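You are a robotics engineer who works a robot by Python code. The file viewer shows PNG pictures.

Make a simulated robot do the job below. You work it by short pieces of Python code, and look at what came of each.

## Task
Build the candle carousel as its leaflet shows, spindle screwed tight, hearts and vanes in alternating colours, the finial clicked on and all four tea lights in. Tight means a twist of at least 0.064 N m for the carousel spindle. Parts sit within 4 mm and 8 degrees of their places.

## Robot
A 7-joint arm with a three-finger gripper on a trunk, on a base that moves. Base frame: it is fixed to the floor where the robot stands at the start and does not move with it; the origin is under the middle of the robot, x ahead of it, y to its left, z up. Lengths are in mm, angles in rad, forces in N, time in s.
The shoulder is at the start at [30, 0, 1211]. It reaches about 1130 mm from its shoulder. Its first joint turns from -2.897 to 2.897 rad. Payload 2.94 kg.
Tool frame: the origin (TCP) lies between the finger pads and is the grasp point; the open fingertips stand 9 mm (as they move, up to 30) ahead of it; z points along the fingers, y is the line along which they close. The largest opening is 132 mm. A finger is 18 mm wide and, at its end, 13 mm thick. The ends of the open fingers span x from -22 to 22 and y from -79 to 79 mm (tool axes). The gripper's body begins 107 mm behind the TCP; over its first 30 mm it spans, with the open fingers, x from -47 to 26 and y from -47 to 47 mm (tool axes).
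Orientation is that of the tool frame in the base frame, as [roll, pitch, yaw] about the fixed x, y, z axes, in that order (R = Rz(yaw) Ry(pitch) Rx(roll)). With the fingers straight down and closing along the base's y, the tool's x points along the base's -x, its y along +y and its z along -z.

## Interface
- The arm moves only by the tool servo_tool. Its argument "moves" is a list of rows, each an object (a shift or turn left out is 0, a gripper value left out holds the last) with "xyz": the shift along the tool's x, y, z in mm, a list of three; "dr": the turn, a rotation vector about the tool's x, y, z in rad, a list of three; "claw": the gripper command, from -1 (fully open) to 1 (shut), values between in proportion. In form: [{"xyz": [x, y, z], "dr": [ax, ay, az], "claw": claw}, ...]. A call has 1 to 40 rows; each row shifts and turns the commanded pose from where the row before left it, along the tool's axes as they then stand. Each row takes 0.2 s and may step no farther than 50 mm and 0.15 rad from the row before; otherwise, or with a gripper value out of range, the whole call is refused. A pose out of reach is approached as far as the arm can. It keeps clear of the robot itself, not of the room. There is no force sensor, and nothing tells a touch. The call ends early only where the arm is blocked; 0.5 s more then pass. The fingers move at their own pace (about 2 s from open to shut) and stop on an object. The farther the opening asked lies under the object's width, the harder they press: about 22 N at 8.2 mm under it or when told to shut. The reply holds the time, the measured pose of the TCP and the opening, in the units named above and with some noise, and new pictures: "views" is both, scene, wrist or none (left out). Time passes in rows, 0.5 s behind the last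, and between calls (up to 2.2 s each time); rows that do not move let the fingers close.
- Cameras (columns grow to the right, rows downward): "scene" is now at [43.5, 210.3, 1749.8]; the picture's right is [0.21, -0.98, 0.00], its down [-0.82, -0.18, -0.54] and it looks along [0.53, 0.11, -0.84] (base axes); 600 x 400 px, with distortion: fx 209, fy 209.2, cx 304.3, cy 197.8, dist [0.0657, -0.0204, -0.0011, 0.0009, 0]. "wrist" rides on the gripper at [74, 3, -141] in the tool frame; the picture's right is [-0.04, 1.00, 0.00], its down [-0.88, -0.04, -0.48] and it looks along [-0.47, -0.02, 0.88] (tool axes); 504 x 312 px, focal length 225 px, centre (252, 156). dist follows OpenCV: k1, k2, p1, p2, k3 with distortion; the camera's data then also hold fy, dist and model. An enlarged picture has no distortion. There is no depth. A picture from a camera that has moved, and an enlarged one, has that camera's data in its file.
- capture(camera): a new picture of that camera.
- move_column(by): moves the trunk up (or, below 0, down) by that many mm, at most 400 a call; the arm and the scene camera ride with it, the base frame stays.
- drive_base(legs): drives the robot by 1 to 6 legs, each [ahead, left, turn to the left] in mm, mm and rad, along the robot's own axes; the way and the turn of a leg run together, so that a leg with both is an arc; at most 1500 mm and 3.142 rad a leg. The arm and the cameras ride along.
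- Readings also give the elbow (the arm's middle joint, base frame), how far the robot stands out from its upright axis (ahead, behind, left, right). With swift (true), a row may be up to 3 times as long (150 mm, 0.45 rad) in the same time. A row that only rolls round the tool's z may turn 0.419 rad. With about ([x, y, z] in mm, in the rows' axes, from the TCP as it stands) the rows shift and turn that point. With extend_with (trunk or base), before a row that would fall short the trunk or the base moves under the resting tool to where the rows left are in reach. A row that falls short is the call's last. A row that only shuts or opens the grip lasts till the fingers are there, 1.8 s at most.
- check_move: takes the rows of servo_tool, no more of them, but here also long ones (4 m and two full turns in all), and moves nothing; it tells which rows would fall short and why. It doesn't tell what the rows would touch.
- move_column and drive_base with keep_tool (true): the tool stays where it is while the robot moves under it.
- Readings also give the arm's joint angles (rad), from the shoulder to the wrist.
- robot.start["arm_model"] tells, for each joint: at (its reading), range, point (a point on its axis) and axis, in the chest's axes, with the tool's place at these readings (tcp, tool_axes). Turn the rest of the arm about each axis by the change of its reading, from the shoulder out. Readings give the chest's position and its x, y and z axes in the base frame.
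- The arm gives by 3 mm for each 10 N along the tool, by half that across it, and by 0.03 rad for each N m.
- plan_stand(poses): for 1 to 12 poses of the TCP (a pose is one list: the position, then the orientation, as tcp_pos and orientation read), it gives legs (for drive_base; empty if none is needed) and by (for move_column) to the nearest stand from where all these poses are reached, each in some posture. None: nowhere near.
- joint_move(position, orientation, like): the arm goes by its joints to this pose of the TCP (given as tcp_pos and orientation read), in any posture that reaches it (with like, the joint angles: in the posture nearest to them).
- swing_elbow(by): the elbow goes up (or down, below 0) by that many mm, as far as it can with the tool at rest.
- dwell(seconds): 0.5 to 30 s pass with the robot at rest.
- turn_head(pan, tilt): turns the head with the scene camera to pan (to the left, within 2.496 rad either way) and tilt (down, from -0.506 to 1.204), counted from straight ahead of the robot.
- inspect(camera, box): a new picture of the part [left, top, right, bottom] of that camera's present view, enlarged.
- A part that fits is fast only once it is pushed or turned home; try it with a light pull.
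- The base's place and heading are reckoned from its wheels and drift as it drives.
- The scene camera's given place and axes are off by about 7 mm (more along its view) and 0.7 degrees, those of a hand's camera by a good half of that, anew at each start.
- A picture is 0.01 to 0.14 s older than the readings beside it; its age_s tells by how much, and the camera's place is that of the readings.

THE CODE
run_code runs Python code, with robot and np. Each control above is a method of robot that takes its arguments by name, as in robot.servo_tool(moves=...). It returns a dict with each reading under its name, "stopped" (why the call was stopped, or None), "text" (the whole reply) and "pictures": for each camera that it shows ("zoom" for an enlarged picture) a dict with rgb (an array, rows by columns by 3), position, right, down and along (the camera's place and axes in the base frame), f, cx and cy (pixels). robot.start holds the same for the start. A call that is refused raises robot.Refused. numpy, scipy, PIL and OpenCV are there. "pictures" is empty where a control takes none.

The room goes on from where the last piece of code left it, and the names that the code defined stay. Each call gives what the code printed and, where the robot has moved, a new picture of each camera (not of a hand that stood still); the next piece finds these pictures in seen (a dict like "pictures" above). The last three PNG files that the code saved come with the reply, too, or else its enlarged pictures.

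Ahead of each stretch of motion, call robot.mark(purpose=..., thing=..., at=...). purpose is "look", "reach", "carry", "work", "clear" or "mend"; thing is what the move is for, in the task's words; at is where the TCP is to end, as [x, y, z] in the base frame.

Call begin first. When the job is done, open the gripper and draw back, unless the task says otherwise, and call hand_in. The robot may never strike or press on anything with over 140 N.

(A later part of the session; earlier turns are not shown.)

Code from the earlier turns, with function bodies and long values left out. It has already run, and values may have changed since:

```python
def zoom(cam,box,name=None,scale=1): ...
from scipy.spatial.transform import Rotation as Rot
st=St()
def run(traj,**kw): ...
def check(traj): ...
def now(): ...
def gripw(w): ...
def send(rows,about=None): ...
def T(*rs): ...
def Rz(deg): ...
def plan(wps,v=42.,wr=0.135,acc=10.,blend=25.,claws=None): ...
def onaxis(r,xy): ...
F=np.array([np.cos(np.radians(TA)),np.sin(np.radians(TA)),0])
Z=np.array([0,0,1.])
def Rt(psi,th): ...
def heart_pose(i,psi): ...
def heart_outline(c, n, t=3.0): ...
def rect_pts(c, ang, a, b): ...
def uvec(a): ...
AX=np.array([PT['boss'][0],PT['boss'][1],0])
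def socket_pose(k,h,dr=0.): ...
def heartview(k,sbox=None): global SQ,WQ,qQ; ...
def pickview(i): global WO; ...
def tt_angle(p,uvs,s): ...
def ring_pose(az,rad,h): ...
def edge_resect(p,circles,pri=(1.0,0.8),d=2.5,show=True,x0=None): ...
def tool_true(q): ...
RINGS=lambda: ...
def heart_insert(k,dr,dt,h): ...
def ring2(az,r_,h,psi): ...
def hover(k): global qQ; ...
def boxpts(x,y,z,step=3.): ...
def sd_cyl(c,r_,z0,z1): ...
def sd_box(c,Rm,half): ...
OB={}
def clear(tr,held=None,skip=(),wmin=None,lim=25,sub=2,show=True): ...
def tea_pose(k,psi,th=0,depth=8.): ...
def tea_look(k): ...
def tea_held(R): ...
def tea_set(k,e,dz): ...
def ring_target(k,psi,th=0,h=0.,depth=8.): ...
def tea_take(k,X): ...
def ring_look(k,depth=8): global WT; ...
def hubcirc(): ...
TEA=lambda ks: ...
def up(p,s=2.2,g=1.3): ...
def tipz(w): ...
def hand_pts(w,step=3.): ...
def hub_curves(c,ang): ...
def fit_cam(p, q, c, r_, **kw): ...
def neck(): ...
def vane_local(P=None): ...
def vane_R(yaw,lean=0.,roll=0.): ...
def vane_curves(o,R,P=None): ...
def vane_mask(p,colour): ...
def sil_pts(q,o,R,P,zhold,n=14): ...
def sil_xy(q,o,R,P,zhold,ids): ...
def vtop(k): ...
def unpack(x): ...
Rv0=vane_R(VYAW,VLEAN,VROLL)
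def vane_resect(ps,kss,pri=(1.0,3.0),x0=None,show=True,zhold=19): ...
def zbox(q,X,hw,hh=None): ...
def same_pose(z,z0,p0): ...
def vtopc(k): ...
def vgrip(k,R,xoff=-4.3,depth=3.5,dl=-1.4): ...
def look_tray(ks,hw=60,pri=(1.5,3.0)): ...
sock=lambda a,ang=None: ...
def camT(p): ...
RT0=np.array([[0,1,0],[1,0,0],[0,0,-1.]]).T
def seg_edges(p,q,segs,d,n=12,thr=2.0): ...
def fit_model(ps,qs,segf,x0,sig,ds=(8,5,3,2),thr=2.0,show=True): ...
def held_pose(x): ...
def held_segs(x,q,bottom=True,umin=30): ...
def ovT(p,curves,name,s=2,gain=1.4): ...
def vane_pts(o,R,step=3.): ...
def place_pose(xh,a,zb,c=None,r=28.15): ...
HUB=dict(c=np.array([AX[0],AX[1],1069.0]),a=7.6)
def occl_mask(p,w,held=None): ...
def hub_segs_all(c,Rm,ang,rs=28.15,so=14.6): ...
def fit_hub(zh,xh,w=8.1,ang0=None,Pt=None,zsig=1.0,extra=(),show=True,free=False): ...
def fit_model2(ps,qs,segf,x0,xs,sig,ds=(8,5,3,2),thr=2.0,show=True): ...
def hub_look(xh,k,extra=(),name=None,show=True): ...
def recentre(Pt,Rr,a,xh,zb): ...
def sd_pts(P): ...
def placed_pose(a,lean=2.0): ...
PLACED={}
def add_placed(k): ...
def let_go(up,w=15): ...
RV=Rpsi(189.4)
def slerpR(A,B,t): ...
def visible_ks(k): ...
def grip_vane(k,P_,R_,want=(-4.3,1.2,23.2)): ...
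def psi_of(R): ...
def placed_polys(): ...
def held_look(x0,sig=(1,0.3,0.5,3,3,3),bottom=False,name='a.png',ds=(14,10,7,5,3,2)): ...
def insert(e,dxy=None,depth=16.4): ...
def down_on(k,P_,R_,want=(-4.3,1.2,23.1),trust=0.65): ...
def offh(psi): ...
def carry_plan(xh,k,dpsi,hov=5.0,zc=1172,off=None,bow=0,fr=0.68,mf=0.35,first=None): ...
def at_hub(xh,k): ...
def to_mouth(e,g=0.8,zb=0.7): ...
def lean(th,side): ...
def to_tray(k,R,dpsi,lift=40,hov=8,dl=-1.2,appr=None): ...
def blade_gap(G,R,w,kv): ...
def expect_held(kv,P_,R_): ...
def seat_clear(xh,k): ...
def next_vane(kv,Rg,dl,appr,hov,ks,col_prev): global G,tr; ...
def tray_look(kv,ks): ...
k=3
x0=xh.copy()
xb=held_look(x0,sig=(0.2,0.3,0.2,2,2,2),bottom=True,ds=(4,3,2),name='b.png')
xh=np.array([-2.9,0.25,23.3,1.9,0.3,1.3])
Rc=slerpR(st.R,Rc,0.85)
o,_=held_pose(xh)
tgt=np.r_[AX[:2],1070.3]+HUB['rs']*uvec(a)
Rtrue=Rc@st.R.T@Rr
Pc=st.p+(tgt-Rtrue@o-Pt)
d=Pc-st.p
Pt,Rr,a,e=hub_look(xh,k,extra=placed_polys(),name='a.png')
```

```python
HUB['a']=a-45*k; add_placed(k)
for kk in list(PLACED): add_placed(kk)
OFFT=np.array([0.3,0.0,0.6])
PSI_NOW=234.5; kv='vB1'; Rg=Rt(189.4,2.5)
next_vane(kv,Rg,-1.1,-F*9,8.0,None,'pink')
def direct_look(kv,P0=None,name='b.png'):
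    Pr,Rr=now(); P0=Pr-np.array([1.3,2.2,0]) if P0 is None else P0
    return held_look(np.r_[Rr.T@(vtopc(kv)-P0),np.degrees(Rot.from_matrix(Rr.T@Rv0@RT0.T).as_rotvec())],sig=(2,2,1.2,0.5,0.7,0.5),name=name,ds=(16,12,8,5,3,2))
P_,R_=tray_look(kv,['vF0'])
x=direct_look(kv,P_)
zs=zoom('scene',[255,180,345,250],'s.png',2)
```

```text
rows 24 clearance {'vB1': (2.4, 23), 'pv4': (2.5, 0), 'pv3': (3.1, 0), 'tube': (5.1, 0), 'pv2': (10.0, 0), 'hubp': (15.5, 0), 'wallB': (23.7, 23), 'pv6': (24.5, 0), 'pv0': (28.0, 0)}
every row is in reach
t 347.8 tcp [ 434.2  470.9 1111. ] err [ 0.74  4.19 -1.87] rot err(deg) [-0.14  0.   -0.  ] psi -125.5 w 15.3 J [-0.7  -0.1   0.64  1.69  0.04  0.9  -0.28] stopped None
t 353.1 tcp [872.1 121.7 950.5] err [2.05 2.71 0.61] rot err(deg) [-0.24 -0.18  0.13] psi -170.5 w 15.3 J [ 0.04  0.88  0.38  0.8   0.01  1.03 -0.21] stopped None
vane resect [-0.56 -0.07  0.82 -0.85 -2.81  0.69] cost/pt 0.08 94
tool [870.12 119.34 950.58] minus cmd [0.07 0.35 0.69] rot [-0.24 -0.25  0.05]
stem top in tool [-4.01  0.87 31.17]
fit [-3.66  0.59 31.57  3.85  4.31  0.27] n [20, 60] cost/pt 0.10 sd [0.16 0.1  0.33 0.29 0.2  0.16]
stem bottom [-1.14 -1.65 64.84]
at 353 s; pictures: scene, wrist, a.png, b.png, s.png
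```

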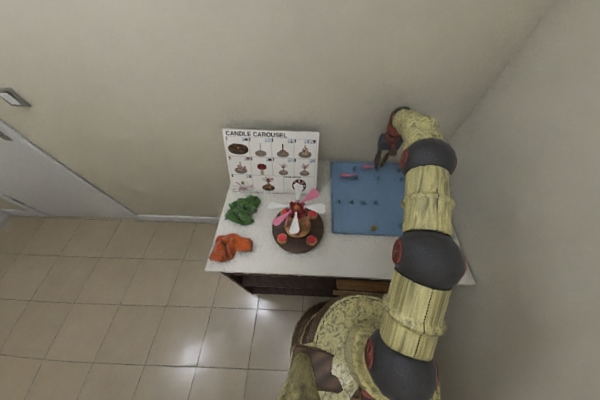

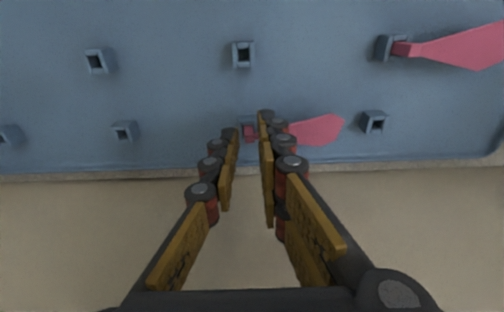

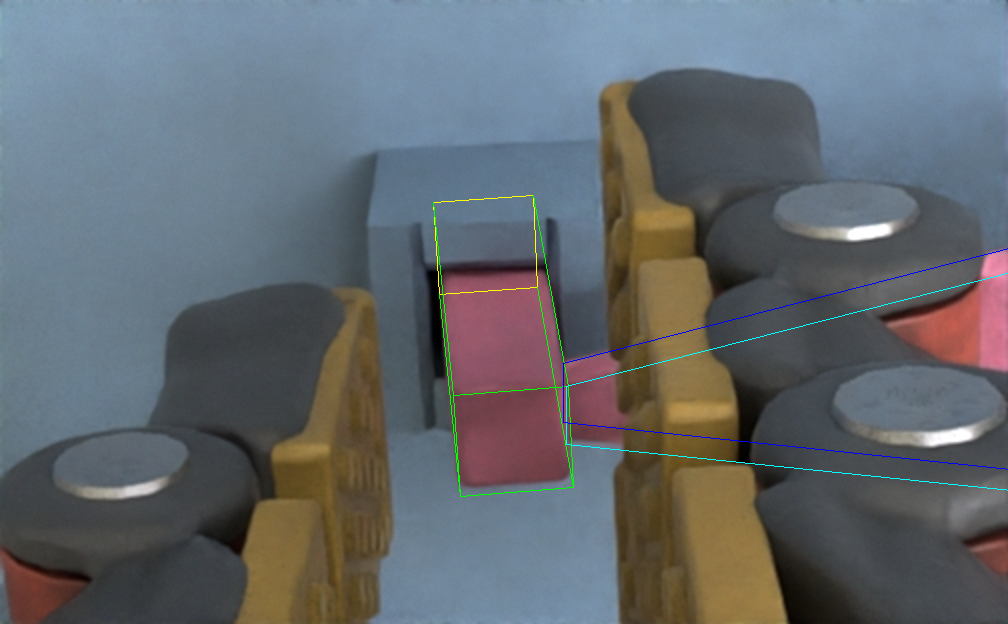

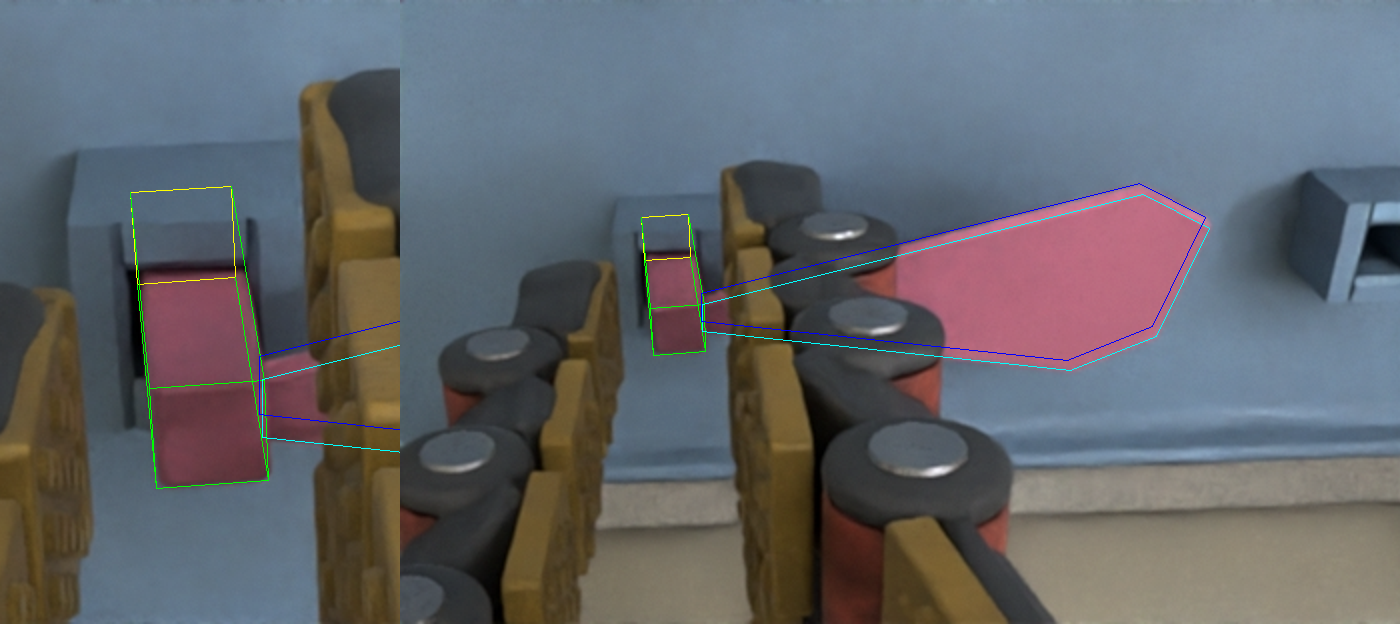

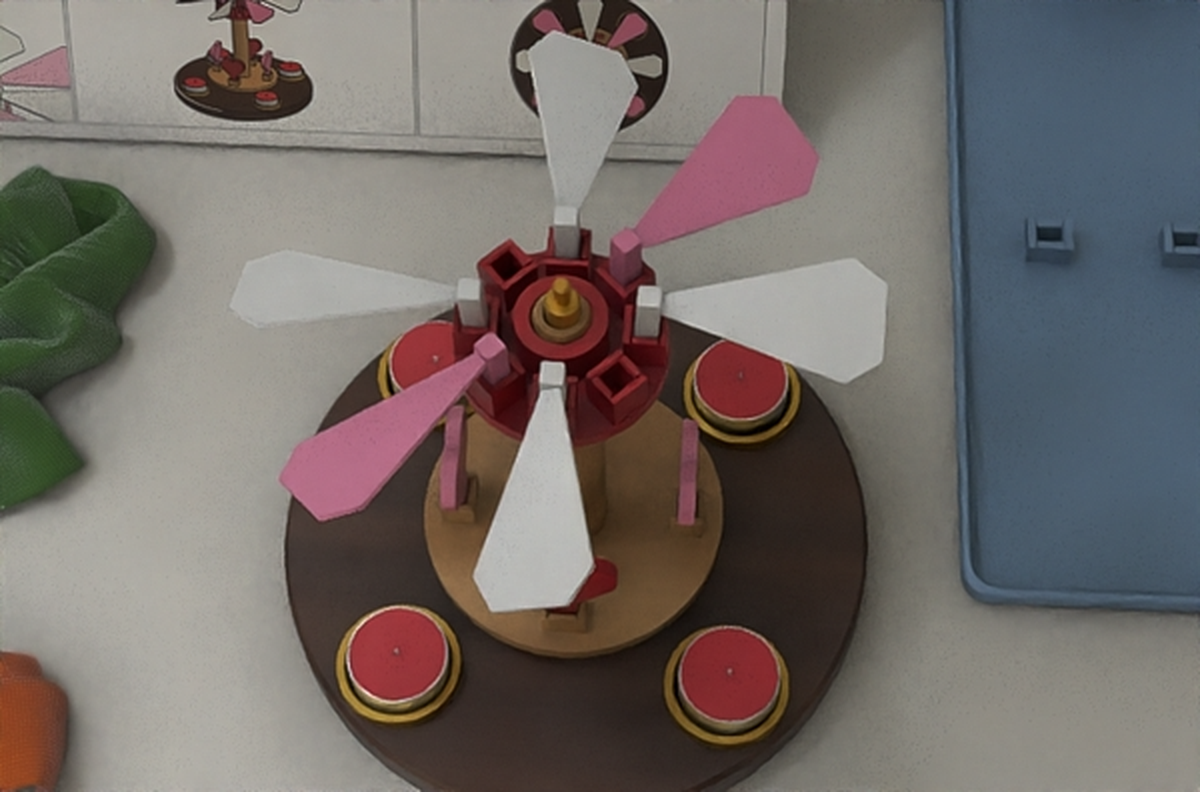

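```python
def down_direct(x,want=(-4.3,1.4,23.3)):
    d=st.R@(np.array(x[:3])-np.array(want)); print('shift',d); dl=d.copy(); dl[2]=d[2]*0.5
    run(plan([(st.p+dl,st.R,15,4),(st.p+d,st.R,15,3)],acc=3,blend=2))
down_direct(x)
x=held_look(np.r_[-4.3,1.4,23.3,x[3:]],sig=(1.5,1.5,1.5,0.5,0.7,0.5),name='b.png',ds=(14,10,7,5,3,2))
```

```text
shift [-0.15 -0.85 -8.29]
t 354.3 tcp [871.  121.5 944.3] err [1.1  3.35 2.7 ] rot err(deg) [-0.23 -0.23  0.13] psi -170.5 w 15.3 J [ 0.04  0.89  0.38  0.8   0.01  1.02 -0.21] stopped None
fit [-3.81  1.84 23.73  3.87  4.28  0.37] n [17, 59] cost/pt 0.06 sd [0.17 0.1  0.34 0.29 0.18 0.16]
stem bottom [-1.31 -0.4  56.99]
at 354 s; pictures: scene, wrist, b.png
```

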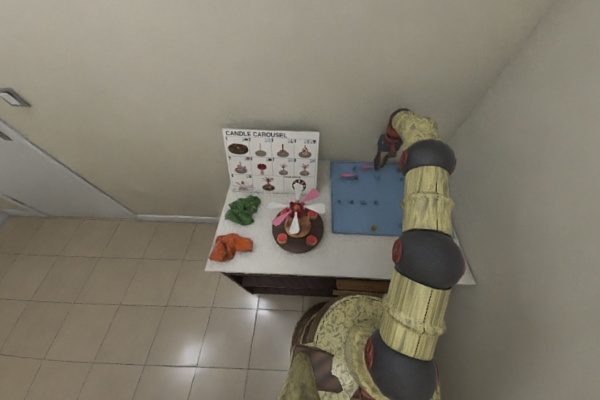

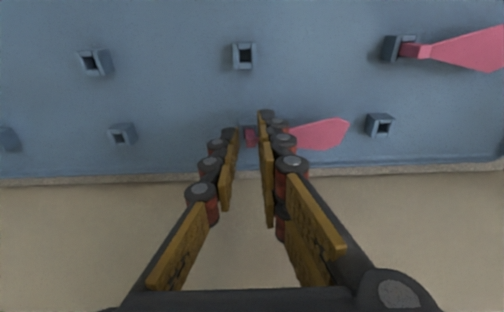

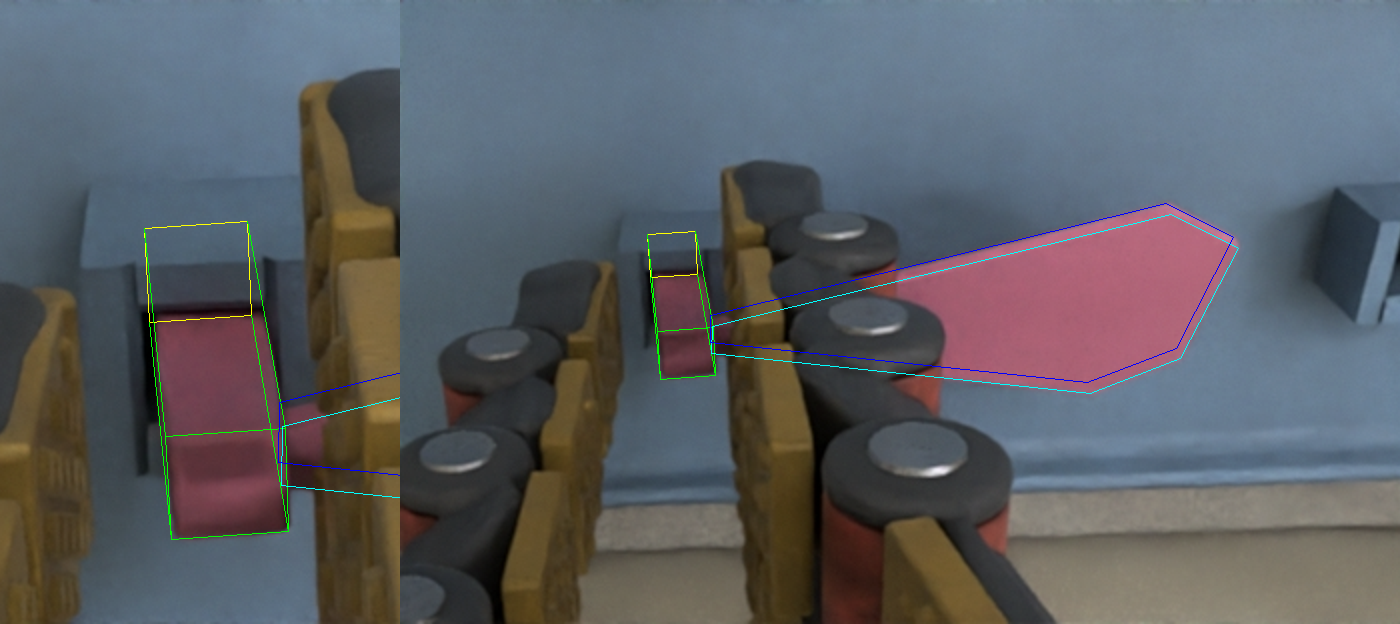

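```python
send([{'xyz':[0.6,0.1,0.45]},{'claw':1.0}]); st.w=0
xh=held_look([-3.8,0.2,23.4,1.2,3.5,0.7])
```

```text
t 355.3 tcp [870.6 121.9 942.9] err [1.28 3.75 1.78] rot err(deg) [-0.25 -0.12  0.25] psi -170.3 w 7.9 J [ 0.04  0.89  0.38  0.8   0.01  1.02 -0.21] stopped None
fit [-4.    0.13 23.46  0.62  2.4   0.05] n [20, 61] cost/pt 0.09 sd [0.13 0.09 0.28 0.31 0.18 0.16]
stem bottom [-2.59 -0.23 56.86]
at 355 s; pictures: scene, wrist, a.png
```

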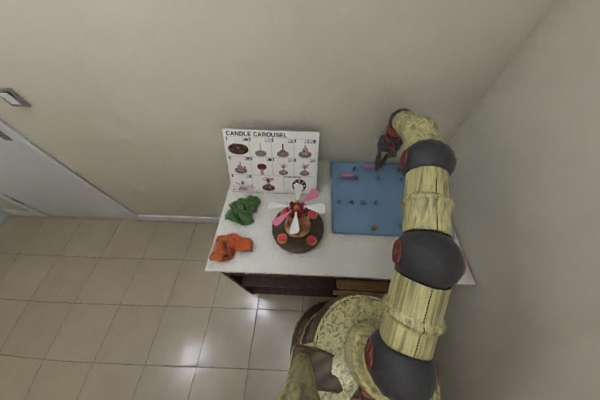

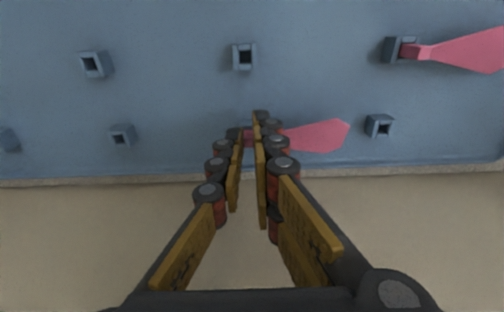

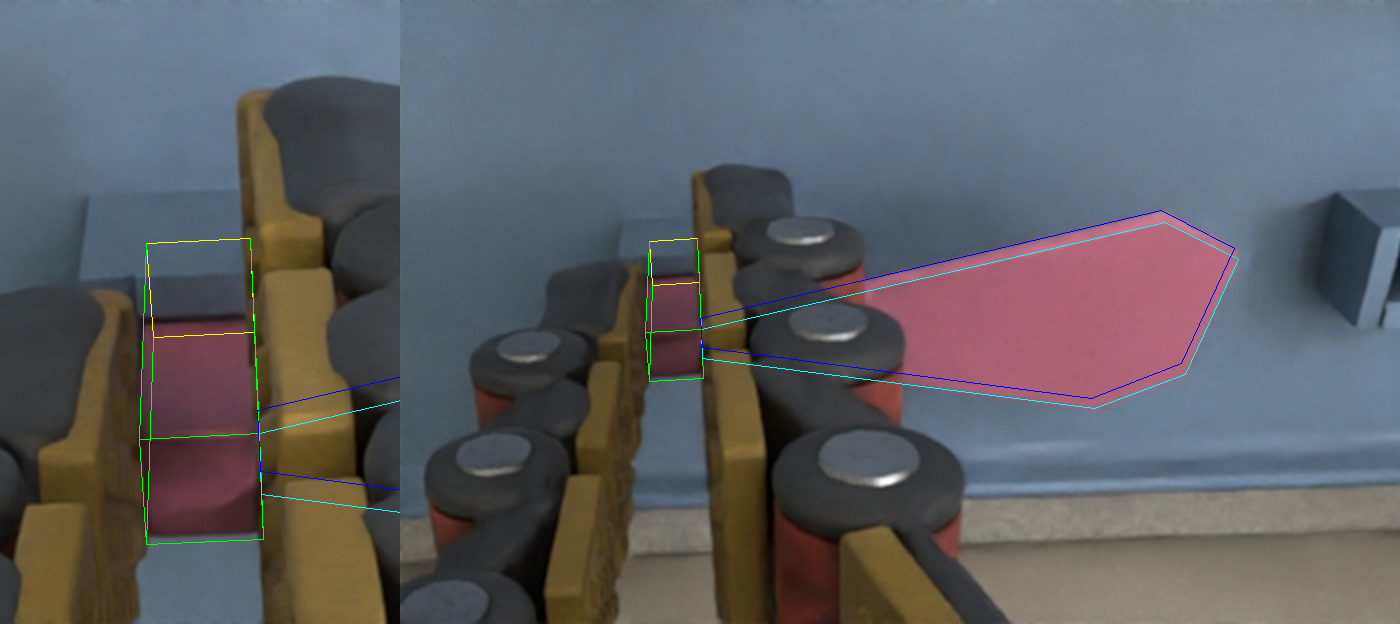

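```python
OB.pop(kv); k=5; xh[0]=-3.7; xh[4]=2.0; xh[5]=0.8
H=vane_pts(*held_pose(xh))
tr,Pp,Rp=carry_plan(xh,k,HUB['a']+45*k+90-189.4,fr=0.68,zc=1178)
c=clear(tr,held=H,lim=40); txt=check(tr)['text']; seat_clear(xh,k)
assert 'short' not in txt and all(v[0]>12 for n,v in c.items() if 0<v[1]<len(tr)-3) and all(v[0]>3.5 for n,v in c.items() if v[1]>0)
run(tr)
xh,Pt,Rr,a,e=at_hub(xh,k)
```

```text
rows 29 clearance {'tray': (0.3, 0), 'hubp': (4.3, 28), 'pv6': (10.7, 28), 'pv4': (12.8, 28), 'tube': (14.7, 28), 'wallB': (24.5, 0), 'pv7': (26.2, 28), 'pv3': (30.0, 28), 'pv0': (31.9, 28), 'pv2': (38.5, 28)}
every row is in reach
seated, opening 8 {'tube': 5.3, 'pv6': 2.6, 'pv4': 6.0}
seated, opening 15 {'tube': 1.7, 'pv6': 2.4, 'pv4': 7.6}
t 361.6 tcp [ 447.3  428.5 1131.4] err [ 1.97  1.12 -0.95] rot err(deg) [-0.03 -0.12 -0.39] psi -37.0 w 7.9 J [-0.62 -0.14  0.64  1.7   0.04  0.96 -1.9 ] stopped None
fit [-3.97  0.1  23.45 -0.24  1.32  0.64] n [20, 61] cost/pt 0.10 sd [0.11 0.09 0.22 0.27 0.2  0.13]
stem bottom [-3.2   0.24 56.87]
fit [-4.05  0.26 23.45  0.06  0.81  0.66] n [28, 65] cost/pt 0.09 sd [0.07 0.11 0.14 0.23 0.1  0.12]
stem bottom [-3.58  0.22 56.88]
fit [ 2.37  0.02 -0.49  7.78 28.3  14.65] n [104] cost/pt 0.10 sd [0.07 0.15 0.37 0.09 0.03 0.03]
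tool [ 445.64  426.96 1130.9 ] minus cmd [ 0.32 -0.42 -1.45] hub angle 7.78 | stem end - socket [-0.06 -1.2   5.18] vane rot [ 0.07  1.14 -0.42]
at 362 s; pictures: scene, wrist, b.png, a.png
```

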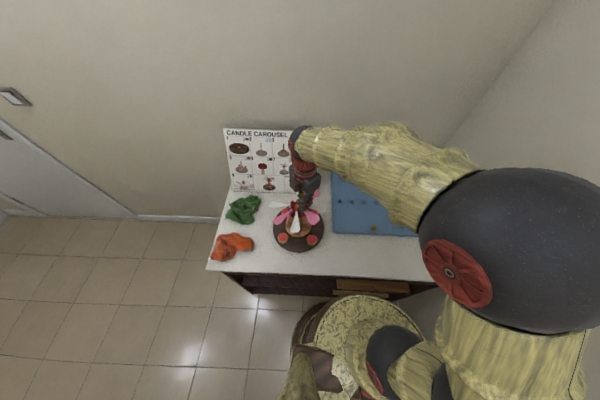

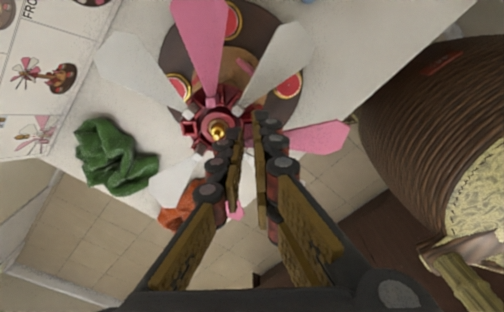

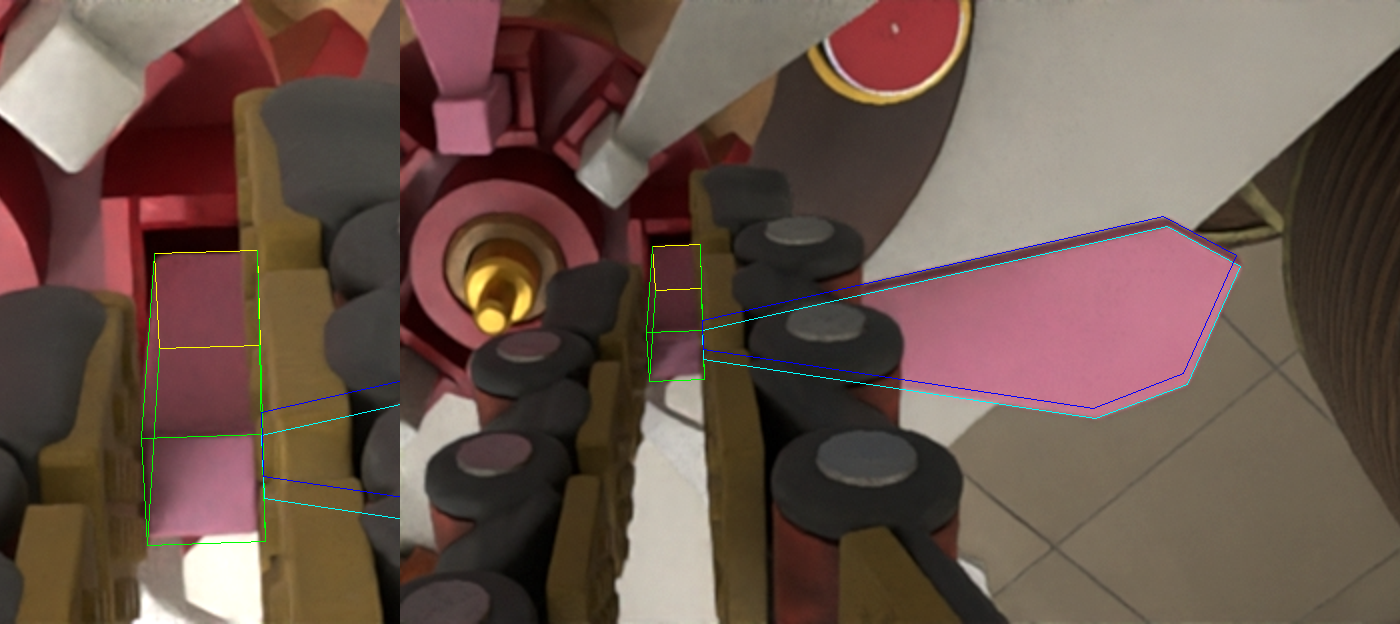

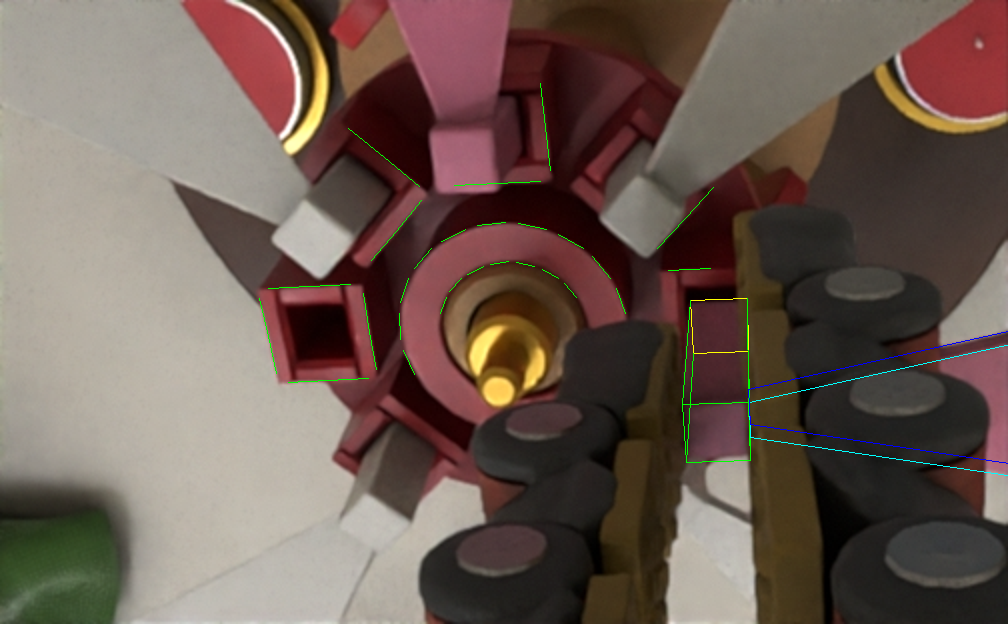

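```python
to_mouth(e,g=0.75,zb=0.8)
Pt,Rr,a,e=hub_look(xh,k,extra=placed_polys())
z1=zoom('wrist',[207,103,291,155],'z.png',2)
```

```text
shift [ 0.04  0.9  -4.38]
t 362.7 tcp [ 446.7  431.3 1127.4] err [ 1.33  3.02 -0.57] rot err(deg) [-0.04 -0.04 -0.45] psi -37.1 w 7.9 J [-0.62 -0.14  0.64  1.7   0.04  0.95 -1.9 ] stopped None
fit [ 0.5   0.05 -0.83  7.73 28.31 14.65] n [107] cost/pt 0.10 sd [0.07 0.15 0.36 0.07 0.03 0.03]
tool [ 444.85  428.21 1126.05] minus cmd [-0.52 -0.07 -1.92] hub angle 7.73 | stem end - socket [-0.76 -0.01  0.33] vane rot [ 0.04  1.07 -0.37]
at 363 s; pictures: scene, wrist, z.png
```

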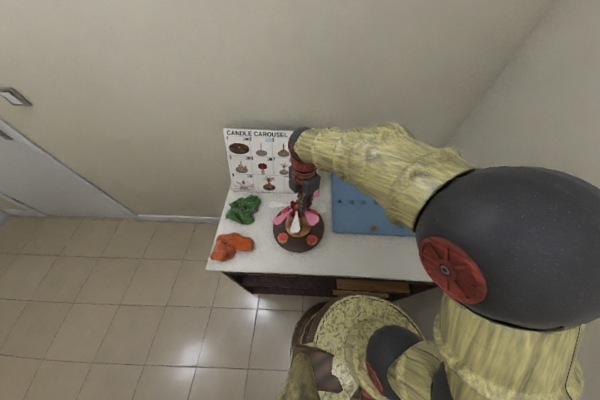

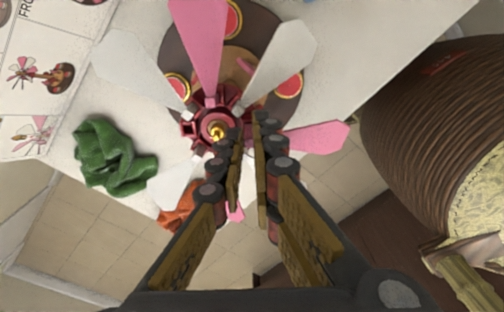

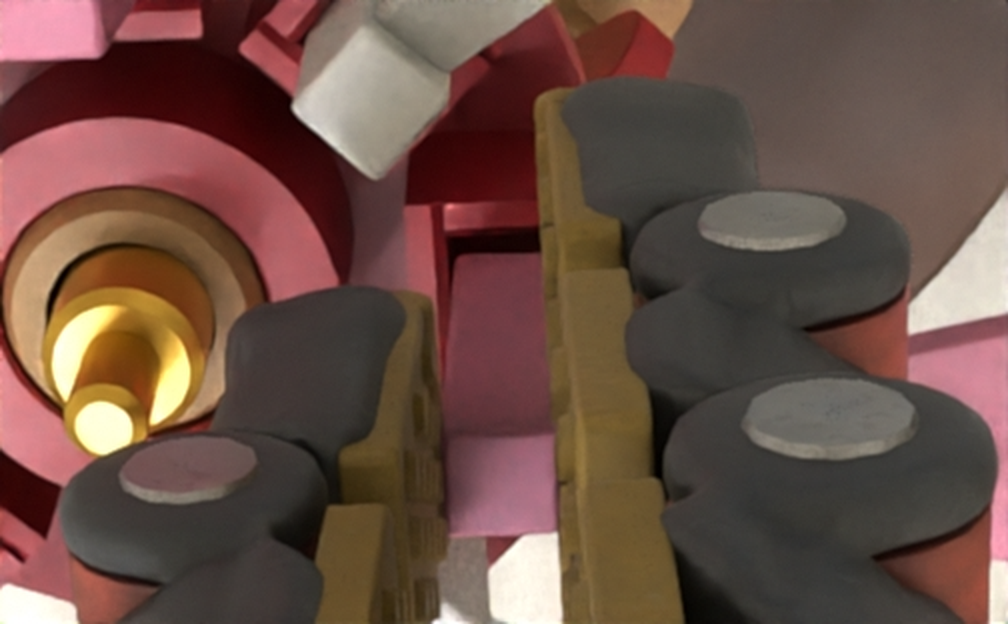

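```python
insert(e,dxy=np.array([0.5,0.0]),depth=16.5)
xa=held_look(xh,sig=(0.5,0.3,0.5,3,3,3),ds=(8,5,3,2),name='b.png')
Pt,Rr,a,e=hub_look(xh,k,extra=placed_polys(),name='a.png')
```

```text
t 364.8 tcp [ 447.8  431.  1110. ] err [ 1.93  2.72 -1.14] rot err(deg) [-0.03 -0.12 -0.45] psi -37.1 w 7.9 J [-0.62 -0.13  0.66  1.71  0.04  0.92 -1.9 ] stopped None
fit [-3.46  0.03 23.41 -0.29  1.45  1.09] n [20, 61] cost/pt 0.13 sd [0.14 0.11 0.29 0.33 0.2  0.17]
stem bottom [-2.62  0.2  56.83]
fit [ 1.31 -1.05 -2.39  7.5  28.32 14.66] n [100] cost/pt 0.15 sd [0.07 0.15 0.33 0.09 0.03 0.03]
tool [ 444.96  429.05 1107.76] minus cmd [-0.91  0.77 -3.38] hub angle 7.50 | stem end - socket [ -0.67   0.72 -17.95] vane rot [ 0.    1.17 -0.08]
at 365 s; pictures: scene, wrist, b.png, a.png
```

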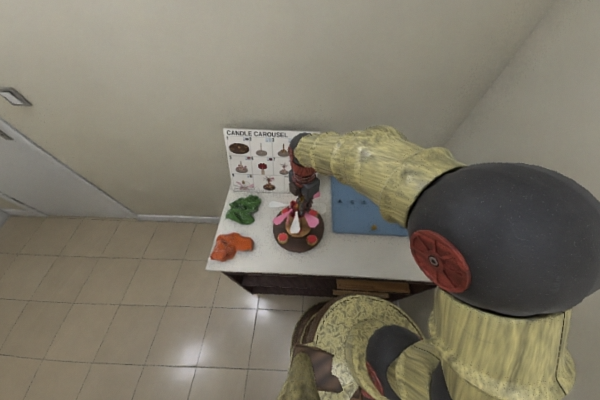

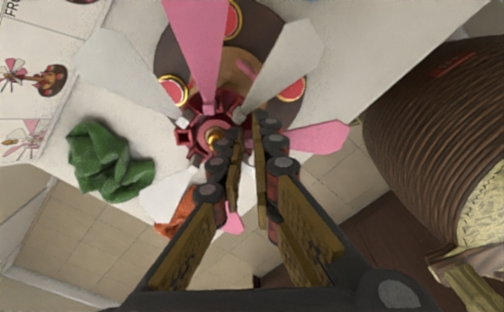

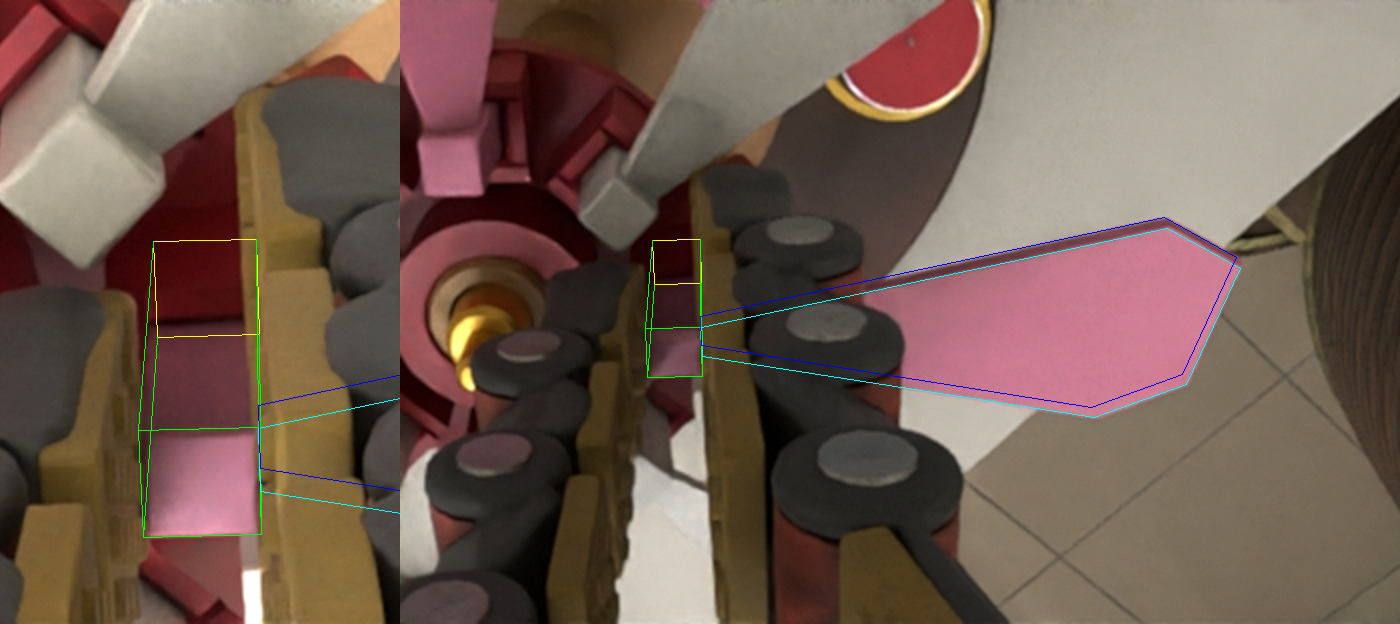

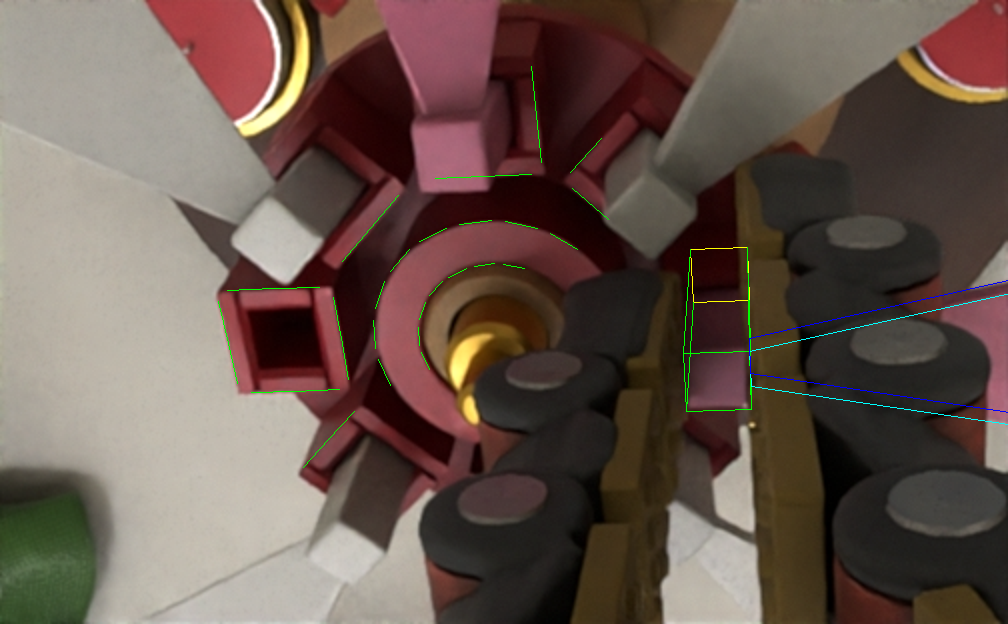

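```python
HUB['a']=a-45*k; add_placed(k)
for kk in list(PLACED): add_placed(kk)
PSI_NOW=323.4; kv='vF0'; Rg=RV
next_vane(kv,Rg,-1.2,-F*6,8.0,None,'pink')
x=direct_look(kv)
zs=zoom('scene',[255,180,345,250],'s.png',2)
```

```text
rows 27 clearance {'pv6': (1.9, 0), 'pv5': (1.9, 0), 'vF0': (3.2, 26), 'tube': (4.3, 0), 'pv4': (9.7, 0), 'pv7': (12.5, 0), 'hubp': (14.9, 0), 'pv3': (21.1, 0), 'pv0': (23.4, 0), 'pv2': (27.6, 0)}
every row is in reach
t 365.7 tcp [ 445.4  431.3 1111.7] err [-0.47  3.02 -0.34] rot err(deg) [ 0.09 -0.07 -0.34] psi -37.0 w 15.6 J [-0.62 -0.13  0.66  1.7   0.04  0.92 -1.9 ] stopped None
t 371.6 tcp [793.2 224.3 950.2] err [1.93 1.9  0.1 ] rot err(deg) [-0.19 -0.09 -0.14] psi -170.7 w 15.6 J [-0.1   0.67  0.51  1.02 -0.    0.94 -0.06] stopped None
fit [-3.47  2.35 30.73  4.1   1.6   0.08] n [16, 60] cost/pt 0.08 sd [0.17 0.11 0.35 0.3  0.21 0.15]
stem bottom [-2.54 -0.04 64.06]
at 372 s; pictures: scene, wrist, b.png, s.png
```

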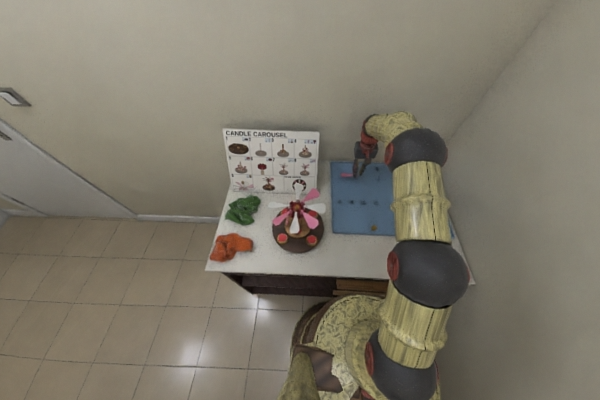

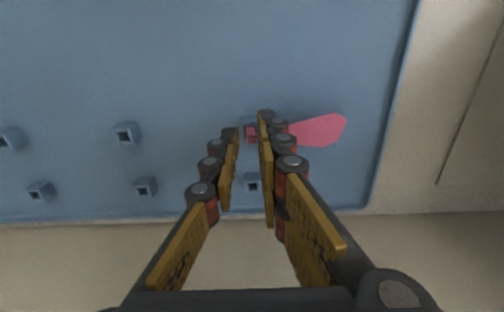

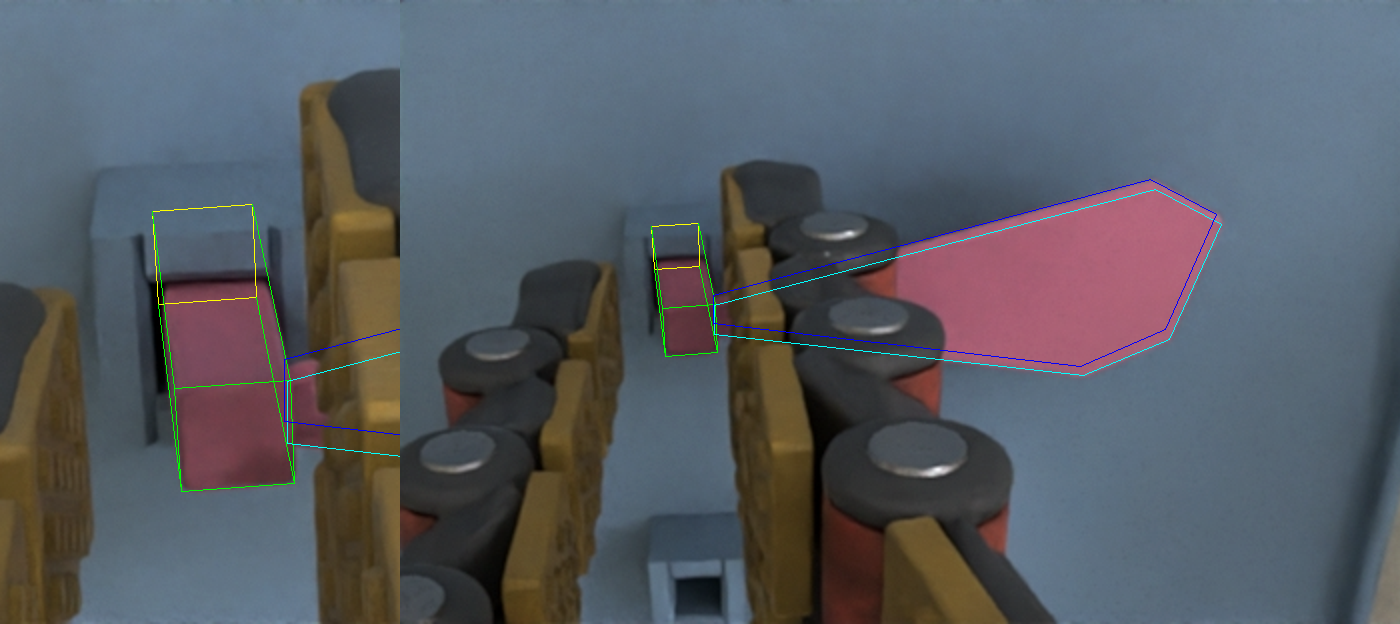

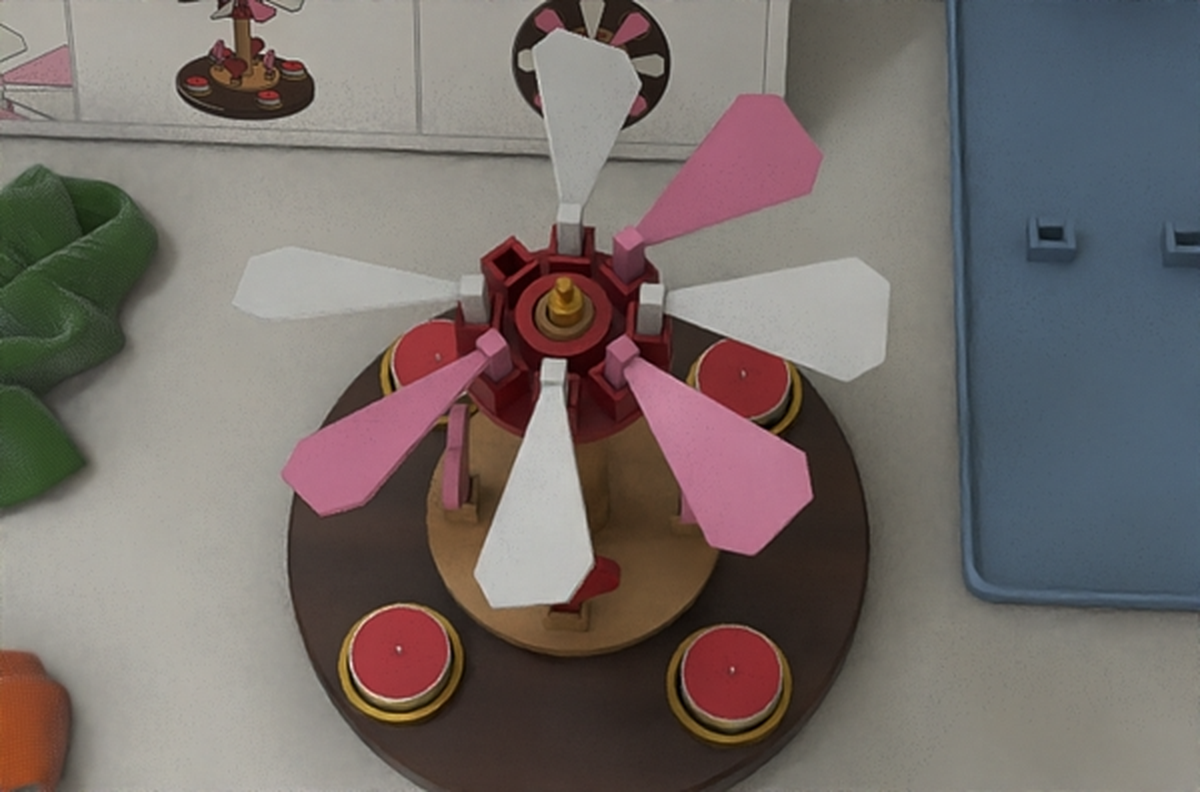

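```python
down_direct(x,want=(-4.6,1.5,22.9))
x=held_look(np.r_[-4.3,1.4,23.3,x[3:]],sig=(1.5,1.5,1.5,0.5,0.7,0.5),name='b.png',ds=(14,10,7,5,3,2))
```

```text
shift [-1.25  0.66 -7.83]
t 372.7 tcp [790.9 224.9 943.7] err [0.88 1.84 1.43] rot err(deg) [-0.19 -0.09 -0.14] psi -170.7 w 14.6 J [-0.1   0.68  0.51  1.02 -0.    0.93 -0.06] stopped None
fit [-4.13  1.05 23.52  4.1   0.18  0.09] n [12, 59] cost/pt 0.09 sd [0.19 0.1  0.37 0.31 0.21 0.16]
stem bottom [-4.03 -1.34 56.86]
at 373 s; pictures: scene, wrist, b.png
```

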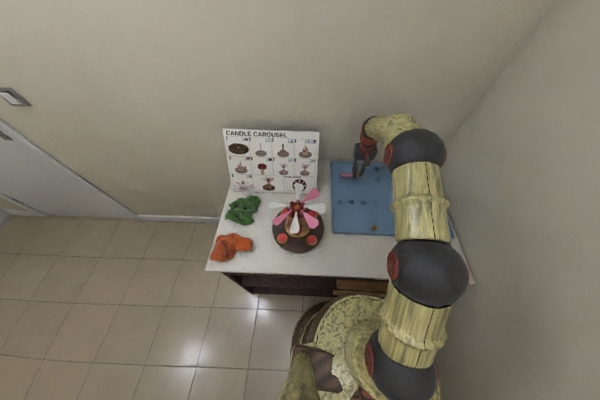

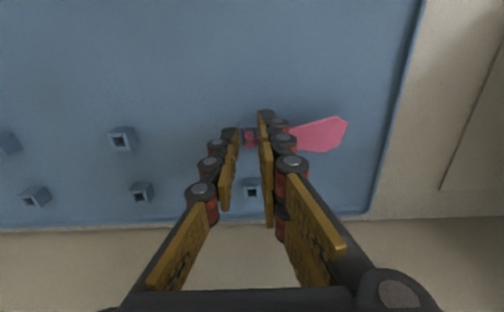

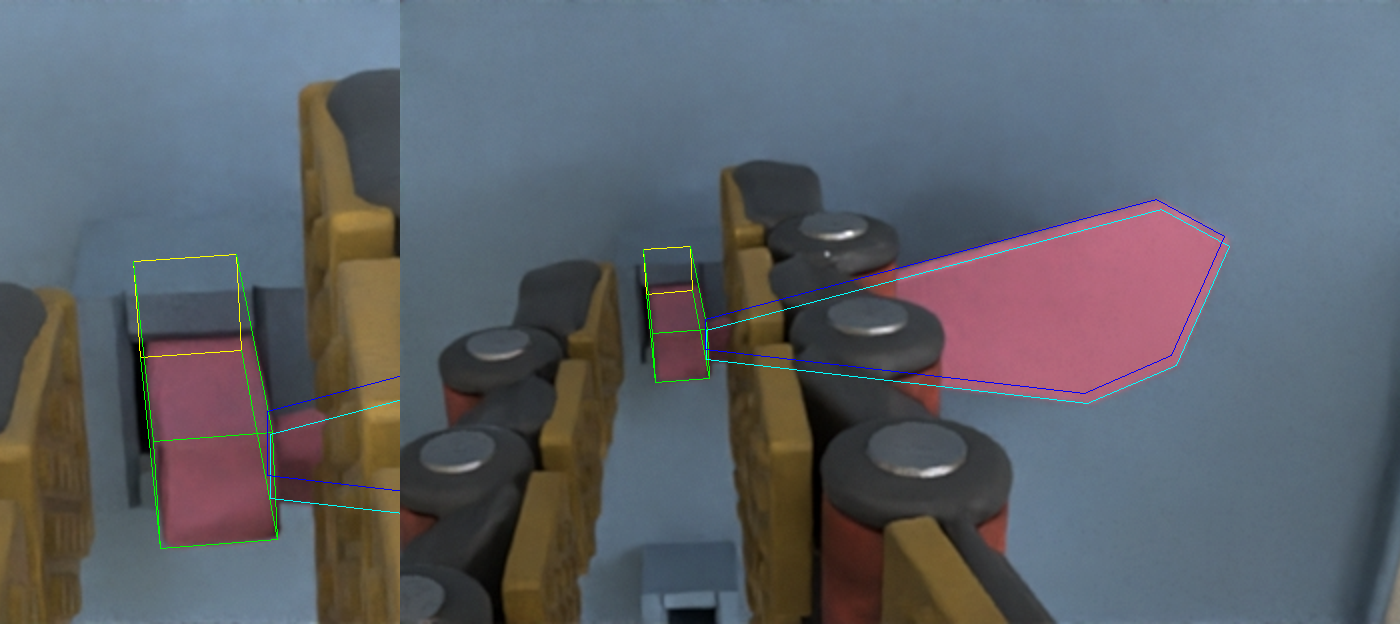

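```python
gripw(0)
xh=held_look([-3.9,0.2,23.5,1.2,0.2,0.7])
OB.pop(kv); k=1; xh[3]=min(xh[3],0.9); xh[5]=0.9
H=vane_pts(*held_pose(xh))
tr,Pp,Rp=carry_plan(xh,k,HUB['a']+45*k+90-189.4,fr=0.6,zc=1180,bow=30)
c=clear(tr,held=H,lim=45); txt=check(tr)['text']; seat_clear(xh,k)
```

```text
t 373.7 tcp [790.7 224.6 943.3] err [0.68 1.54 1.03] rot err(deg) [-0.08 -0.07 -0.14] psi -170.7 w 7.8 J [-0.1   0.68  0.51  1.02 -0.    0.92 -0.06] stopped None
fit [-4.22  0.2  23.23  2.22 -0.85  0.51] n [19, 61] cost/pt 0.07 sd [0.15 0.1  0.3  0.31 0.2  0.16]
stem bottom [-4.71 -1.1  56.64]
rows 23 clearance {'tray': (1.4, 0), 'hubp': (4.3, 22), 'pv2': (11.0, 22), 'pv0': (11.8, 22), 'tube': (13.7, 22), 'pv3': (26.1, 22), 'pv7': (29.3, 22), 'pv4': (31.3, 22), 'pv6': (34.2, 15), 'pv5': (39.7, 22)}
every row is in reach
seated, opening 8 {'tube': 5.2, 'pv2': 2.0, 'pv0': 6.3}
seated, opening 15 {'tube': 1.7, 'pv2': 1.9, 'pv0': 8.1}
at 374 s; pictures: scene, wrist, a.png
```

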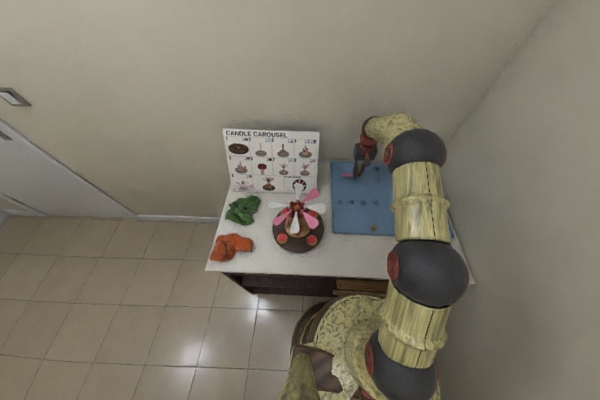

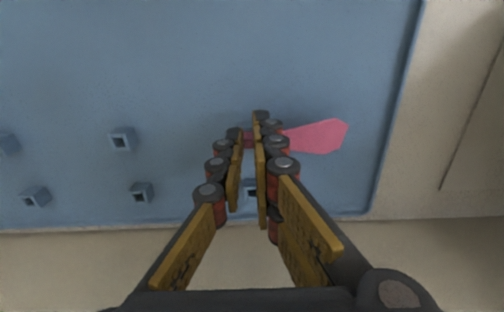

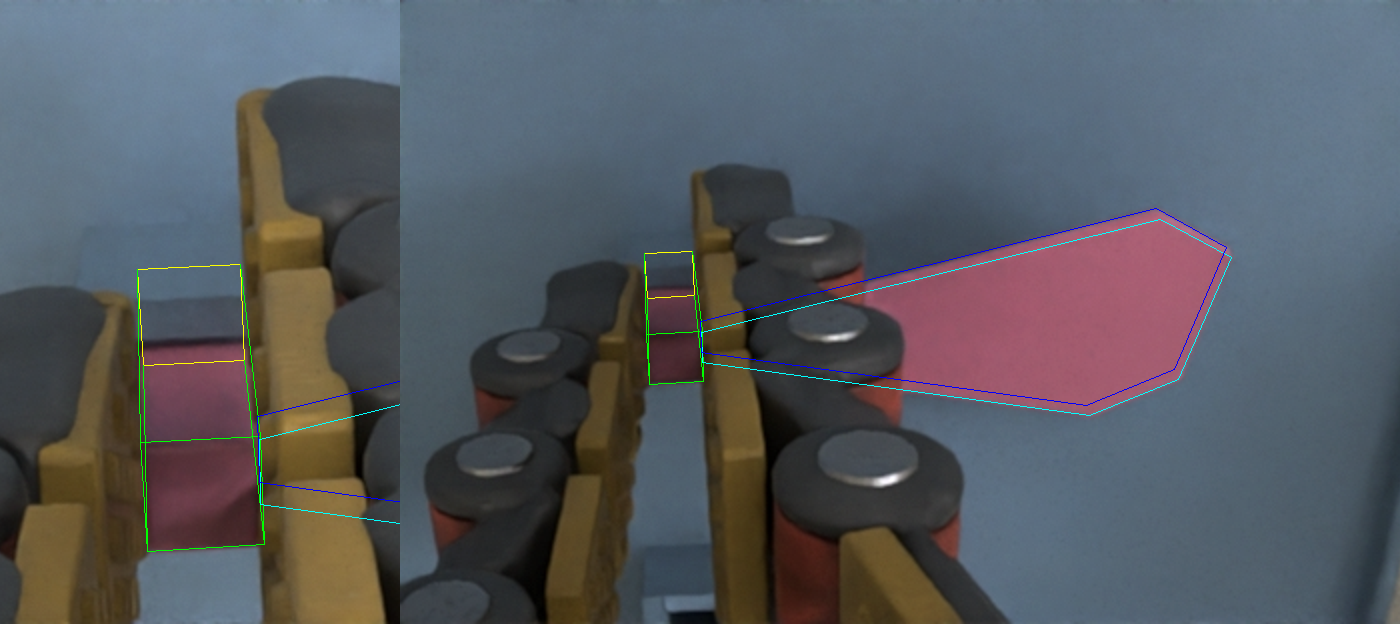

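```python
assert 'short' not in txt
run(tr)
xh,Pt,Rr,a,e=at_hub(xh,k)
```

```text
t 378.7 tcp [ 471.2  479.5 1130.6] err [ 0.02  1.96 -1.72] rot err(deg) [-0.31 -0.11 -0.23] psi 143.2 w 7.8 J [-0.68 -0.03  0.59  1.61  0.02  0.95  1.31] stopped None
fit [-4.34  0.27 23.33  2.06 -0.89  0.62] n [20, 61] cost/pt 0.10 sd [0.11 0.1  0.23 0.27 0.22 0.14]
stem bottom [-4.85 -0.93 56.74]
fit [-4.56  0.53 23.32  2.58 -2.07  0.56] n [28, 65] cost/pt 0.16 sd [0.08 0.12 0.14 0.25 0.12 0.13]
stem bottom [-5.77 -0.98 56.7 ]
fit [ 0.75 -1.62 -0.55  7.4  28.31 14.64] n [81] cost/pt 0.12 sd [0.08 0.18 0.55 0.11 0.03 0.03]
tool [ 470.45  475.99 1130.84] minus cmd [-0.73 -1.55 -1.47] hub angle 7.40 | stem end - socket [-1.18 -2.69  5.06] vane rot [-1.7   0.2   0.16]
at 379 s; pictures: scene, wrist, b.png, a.png
```

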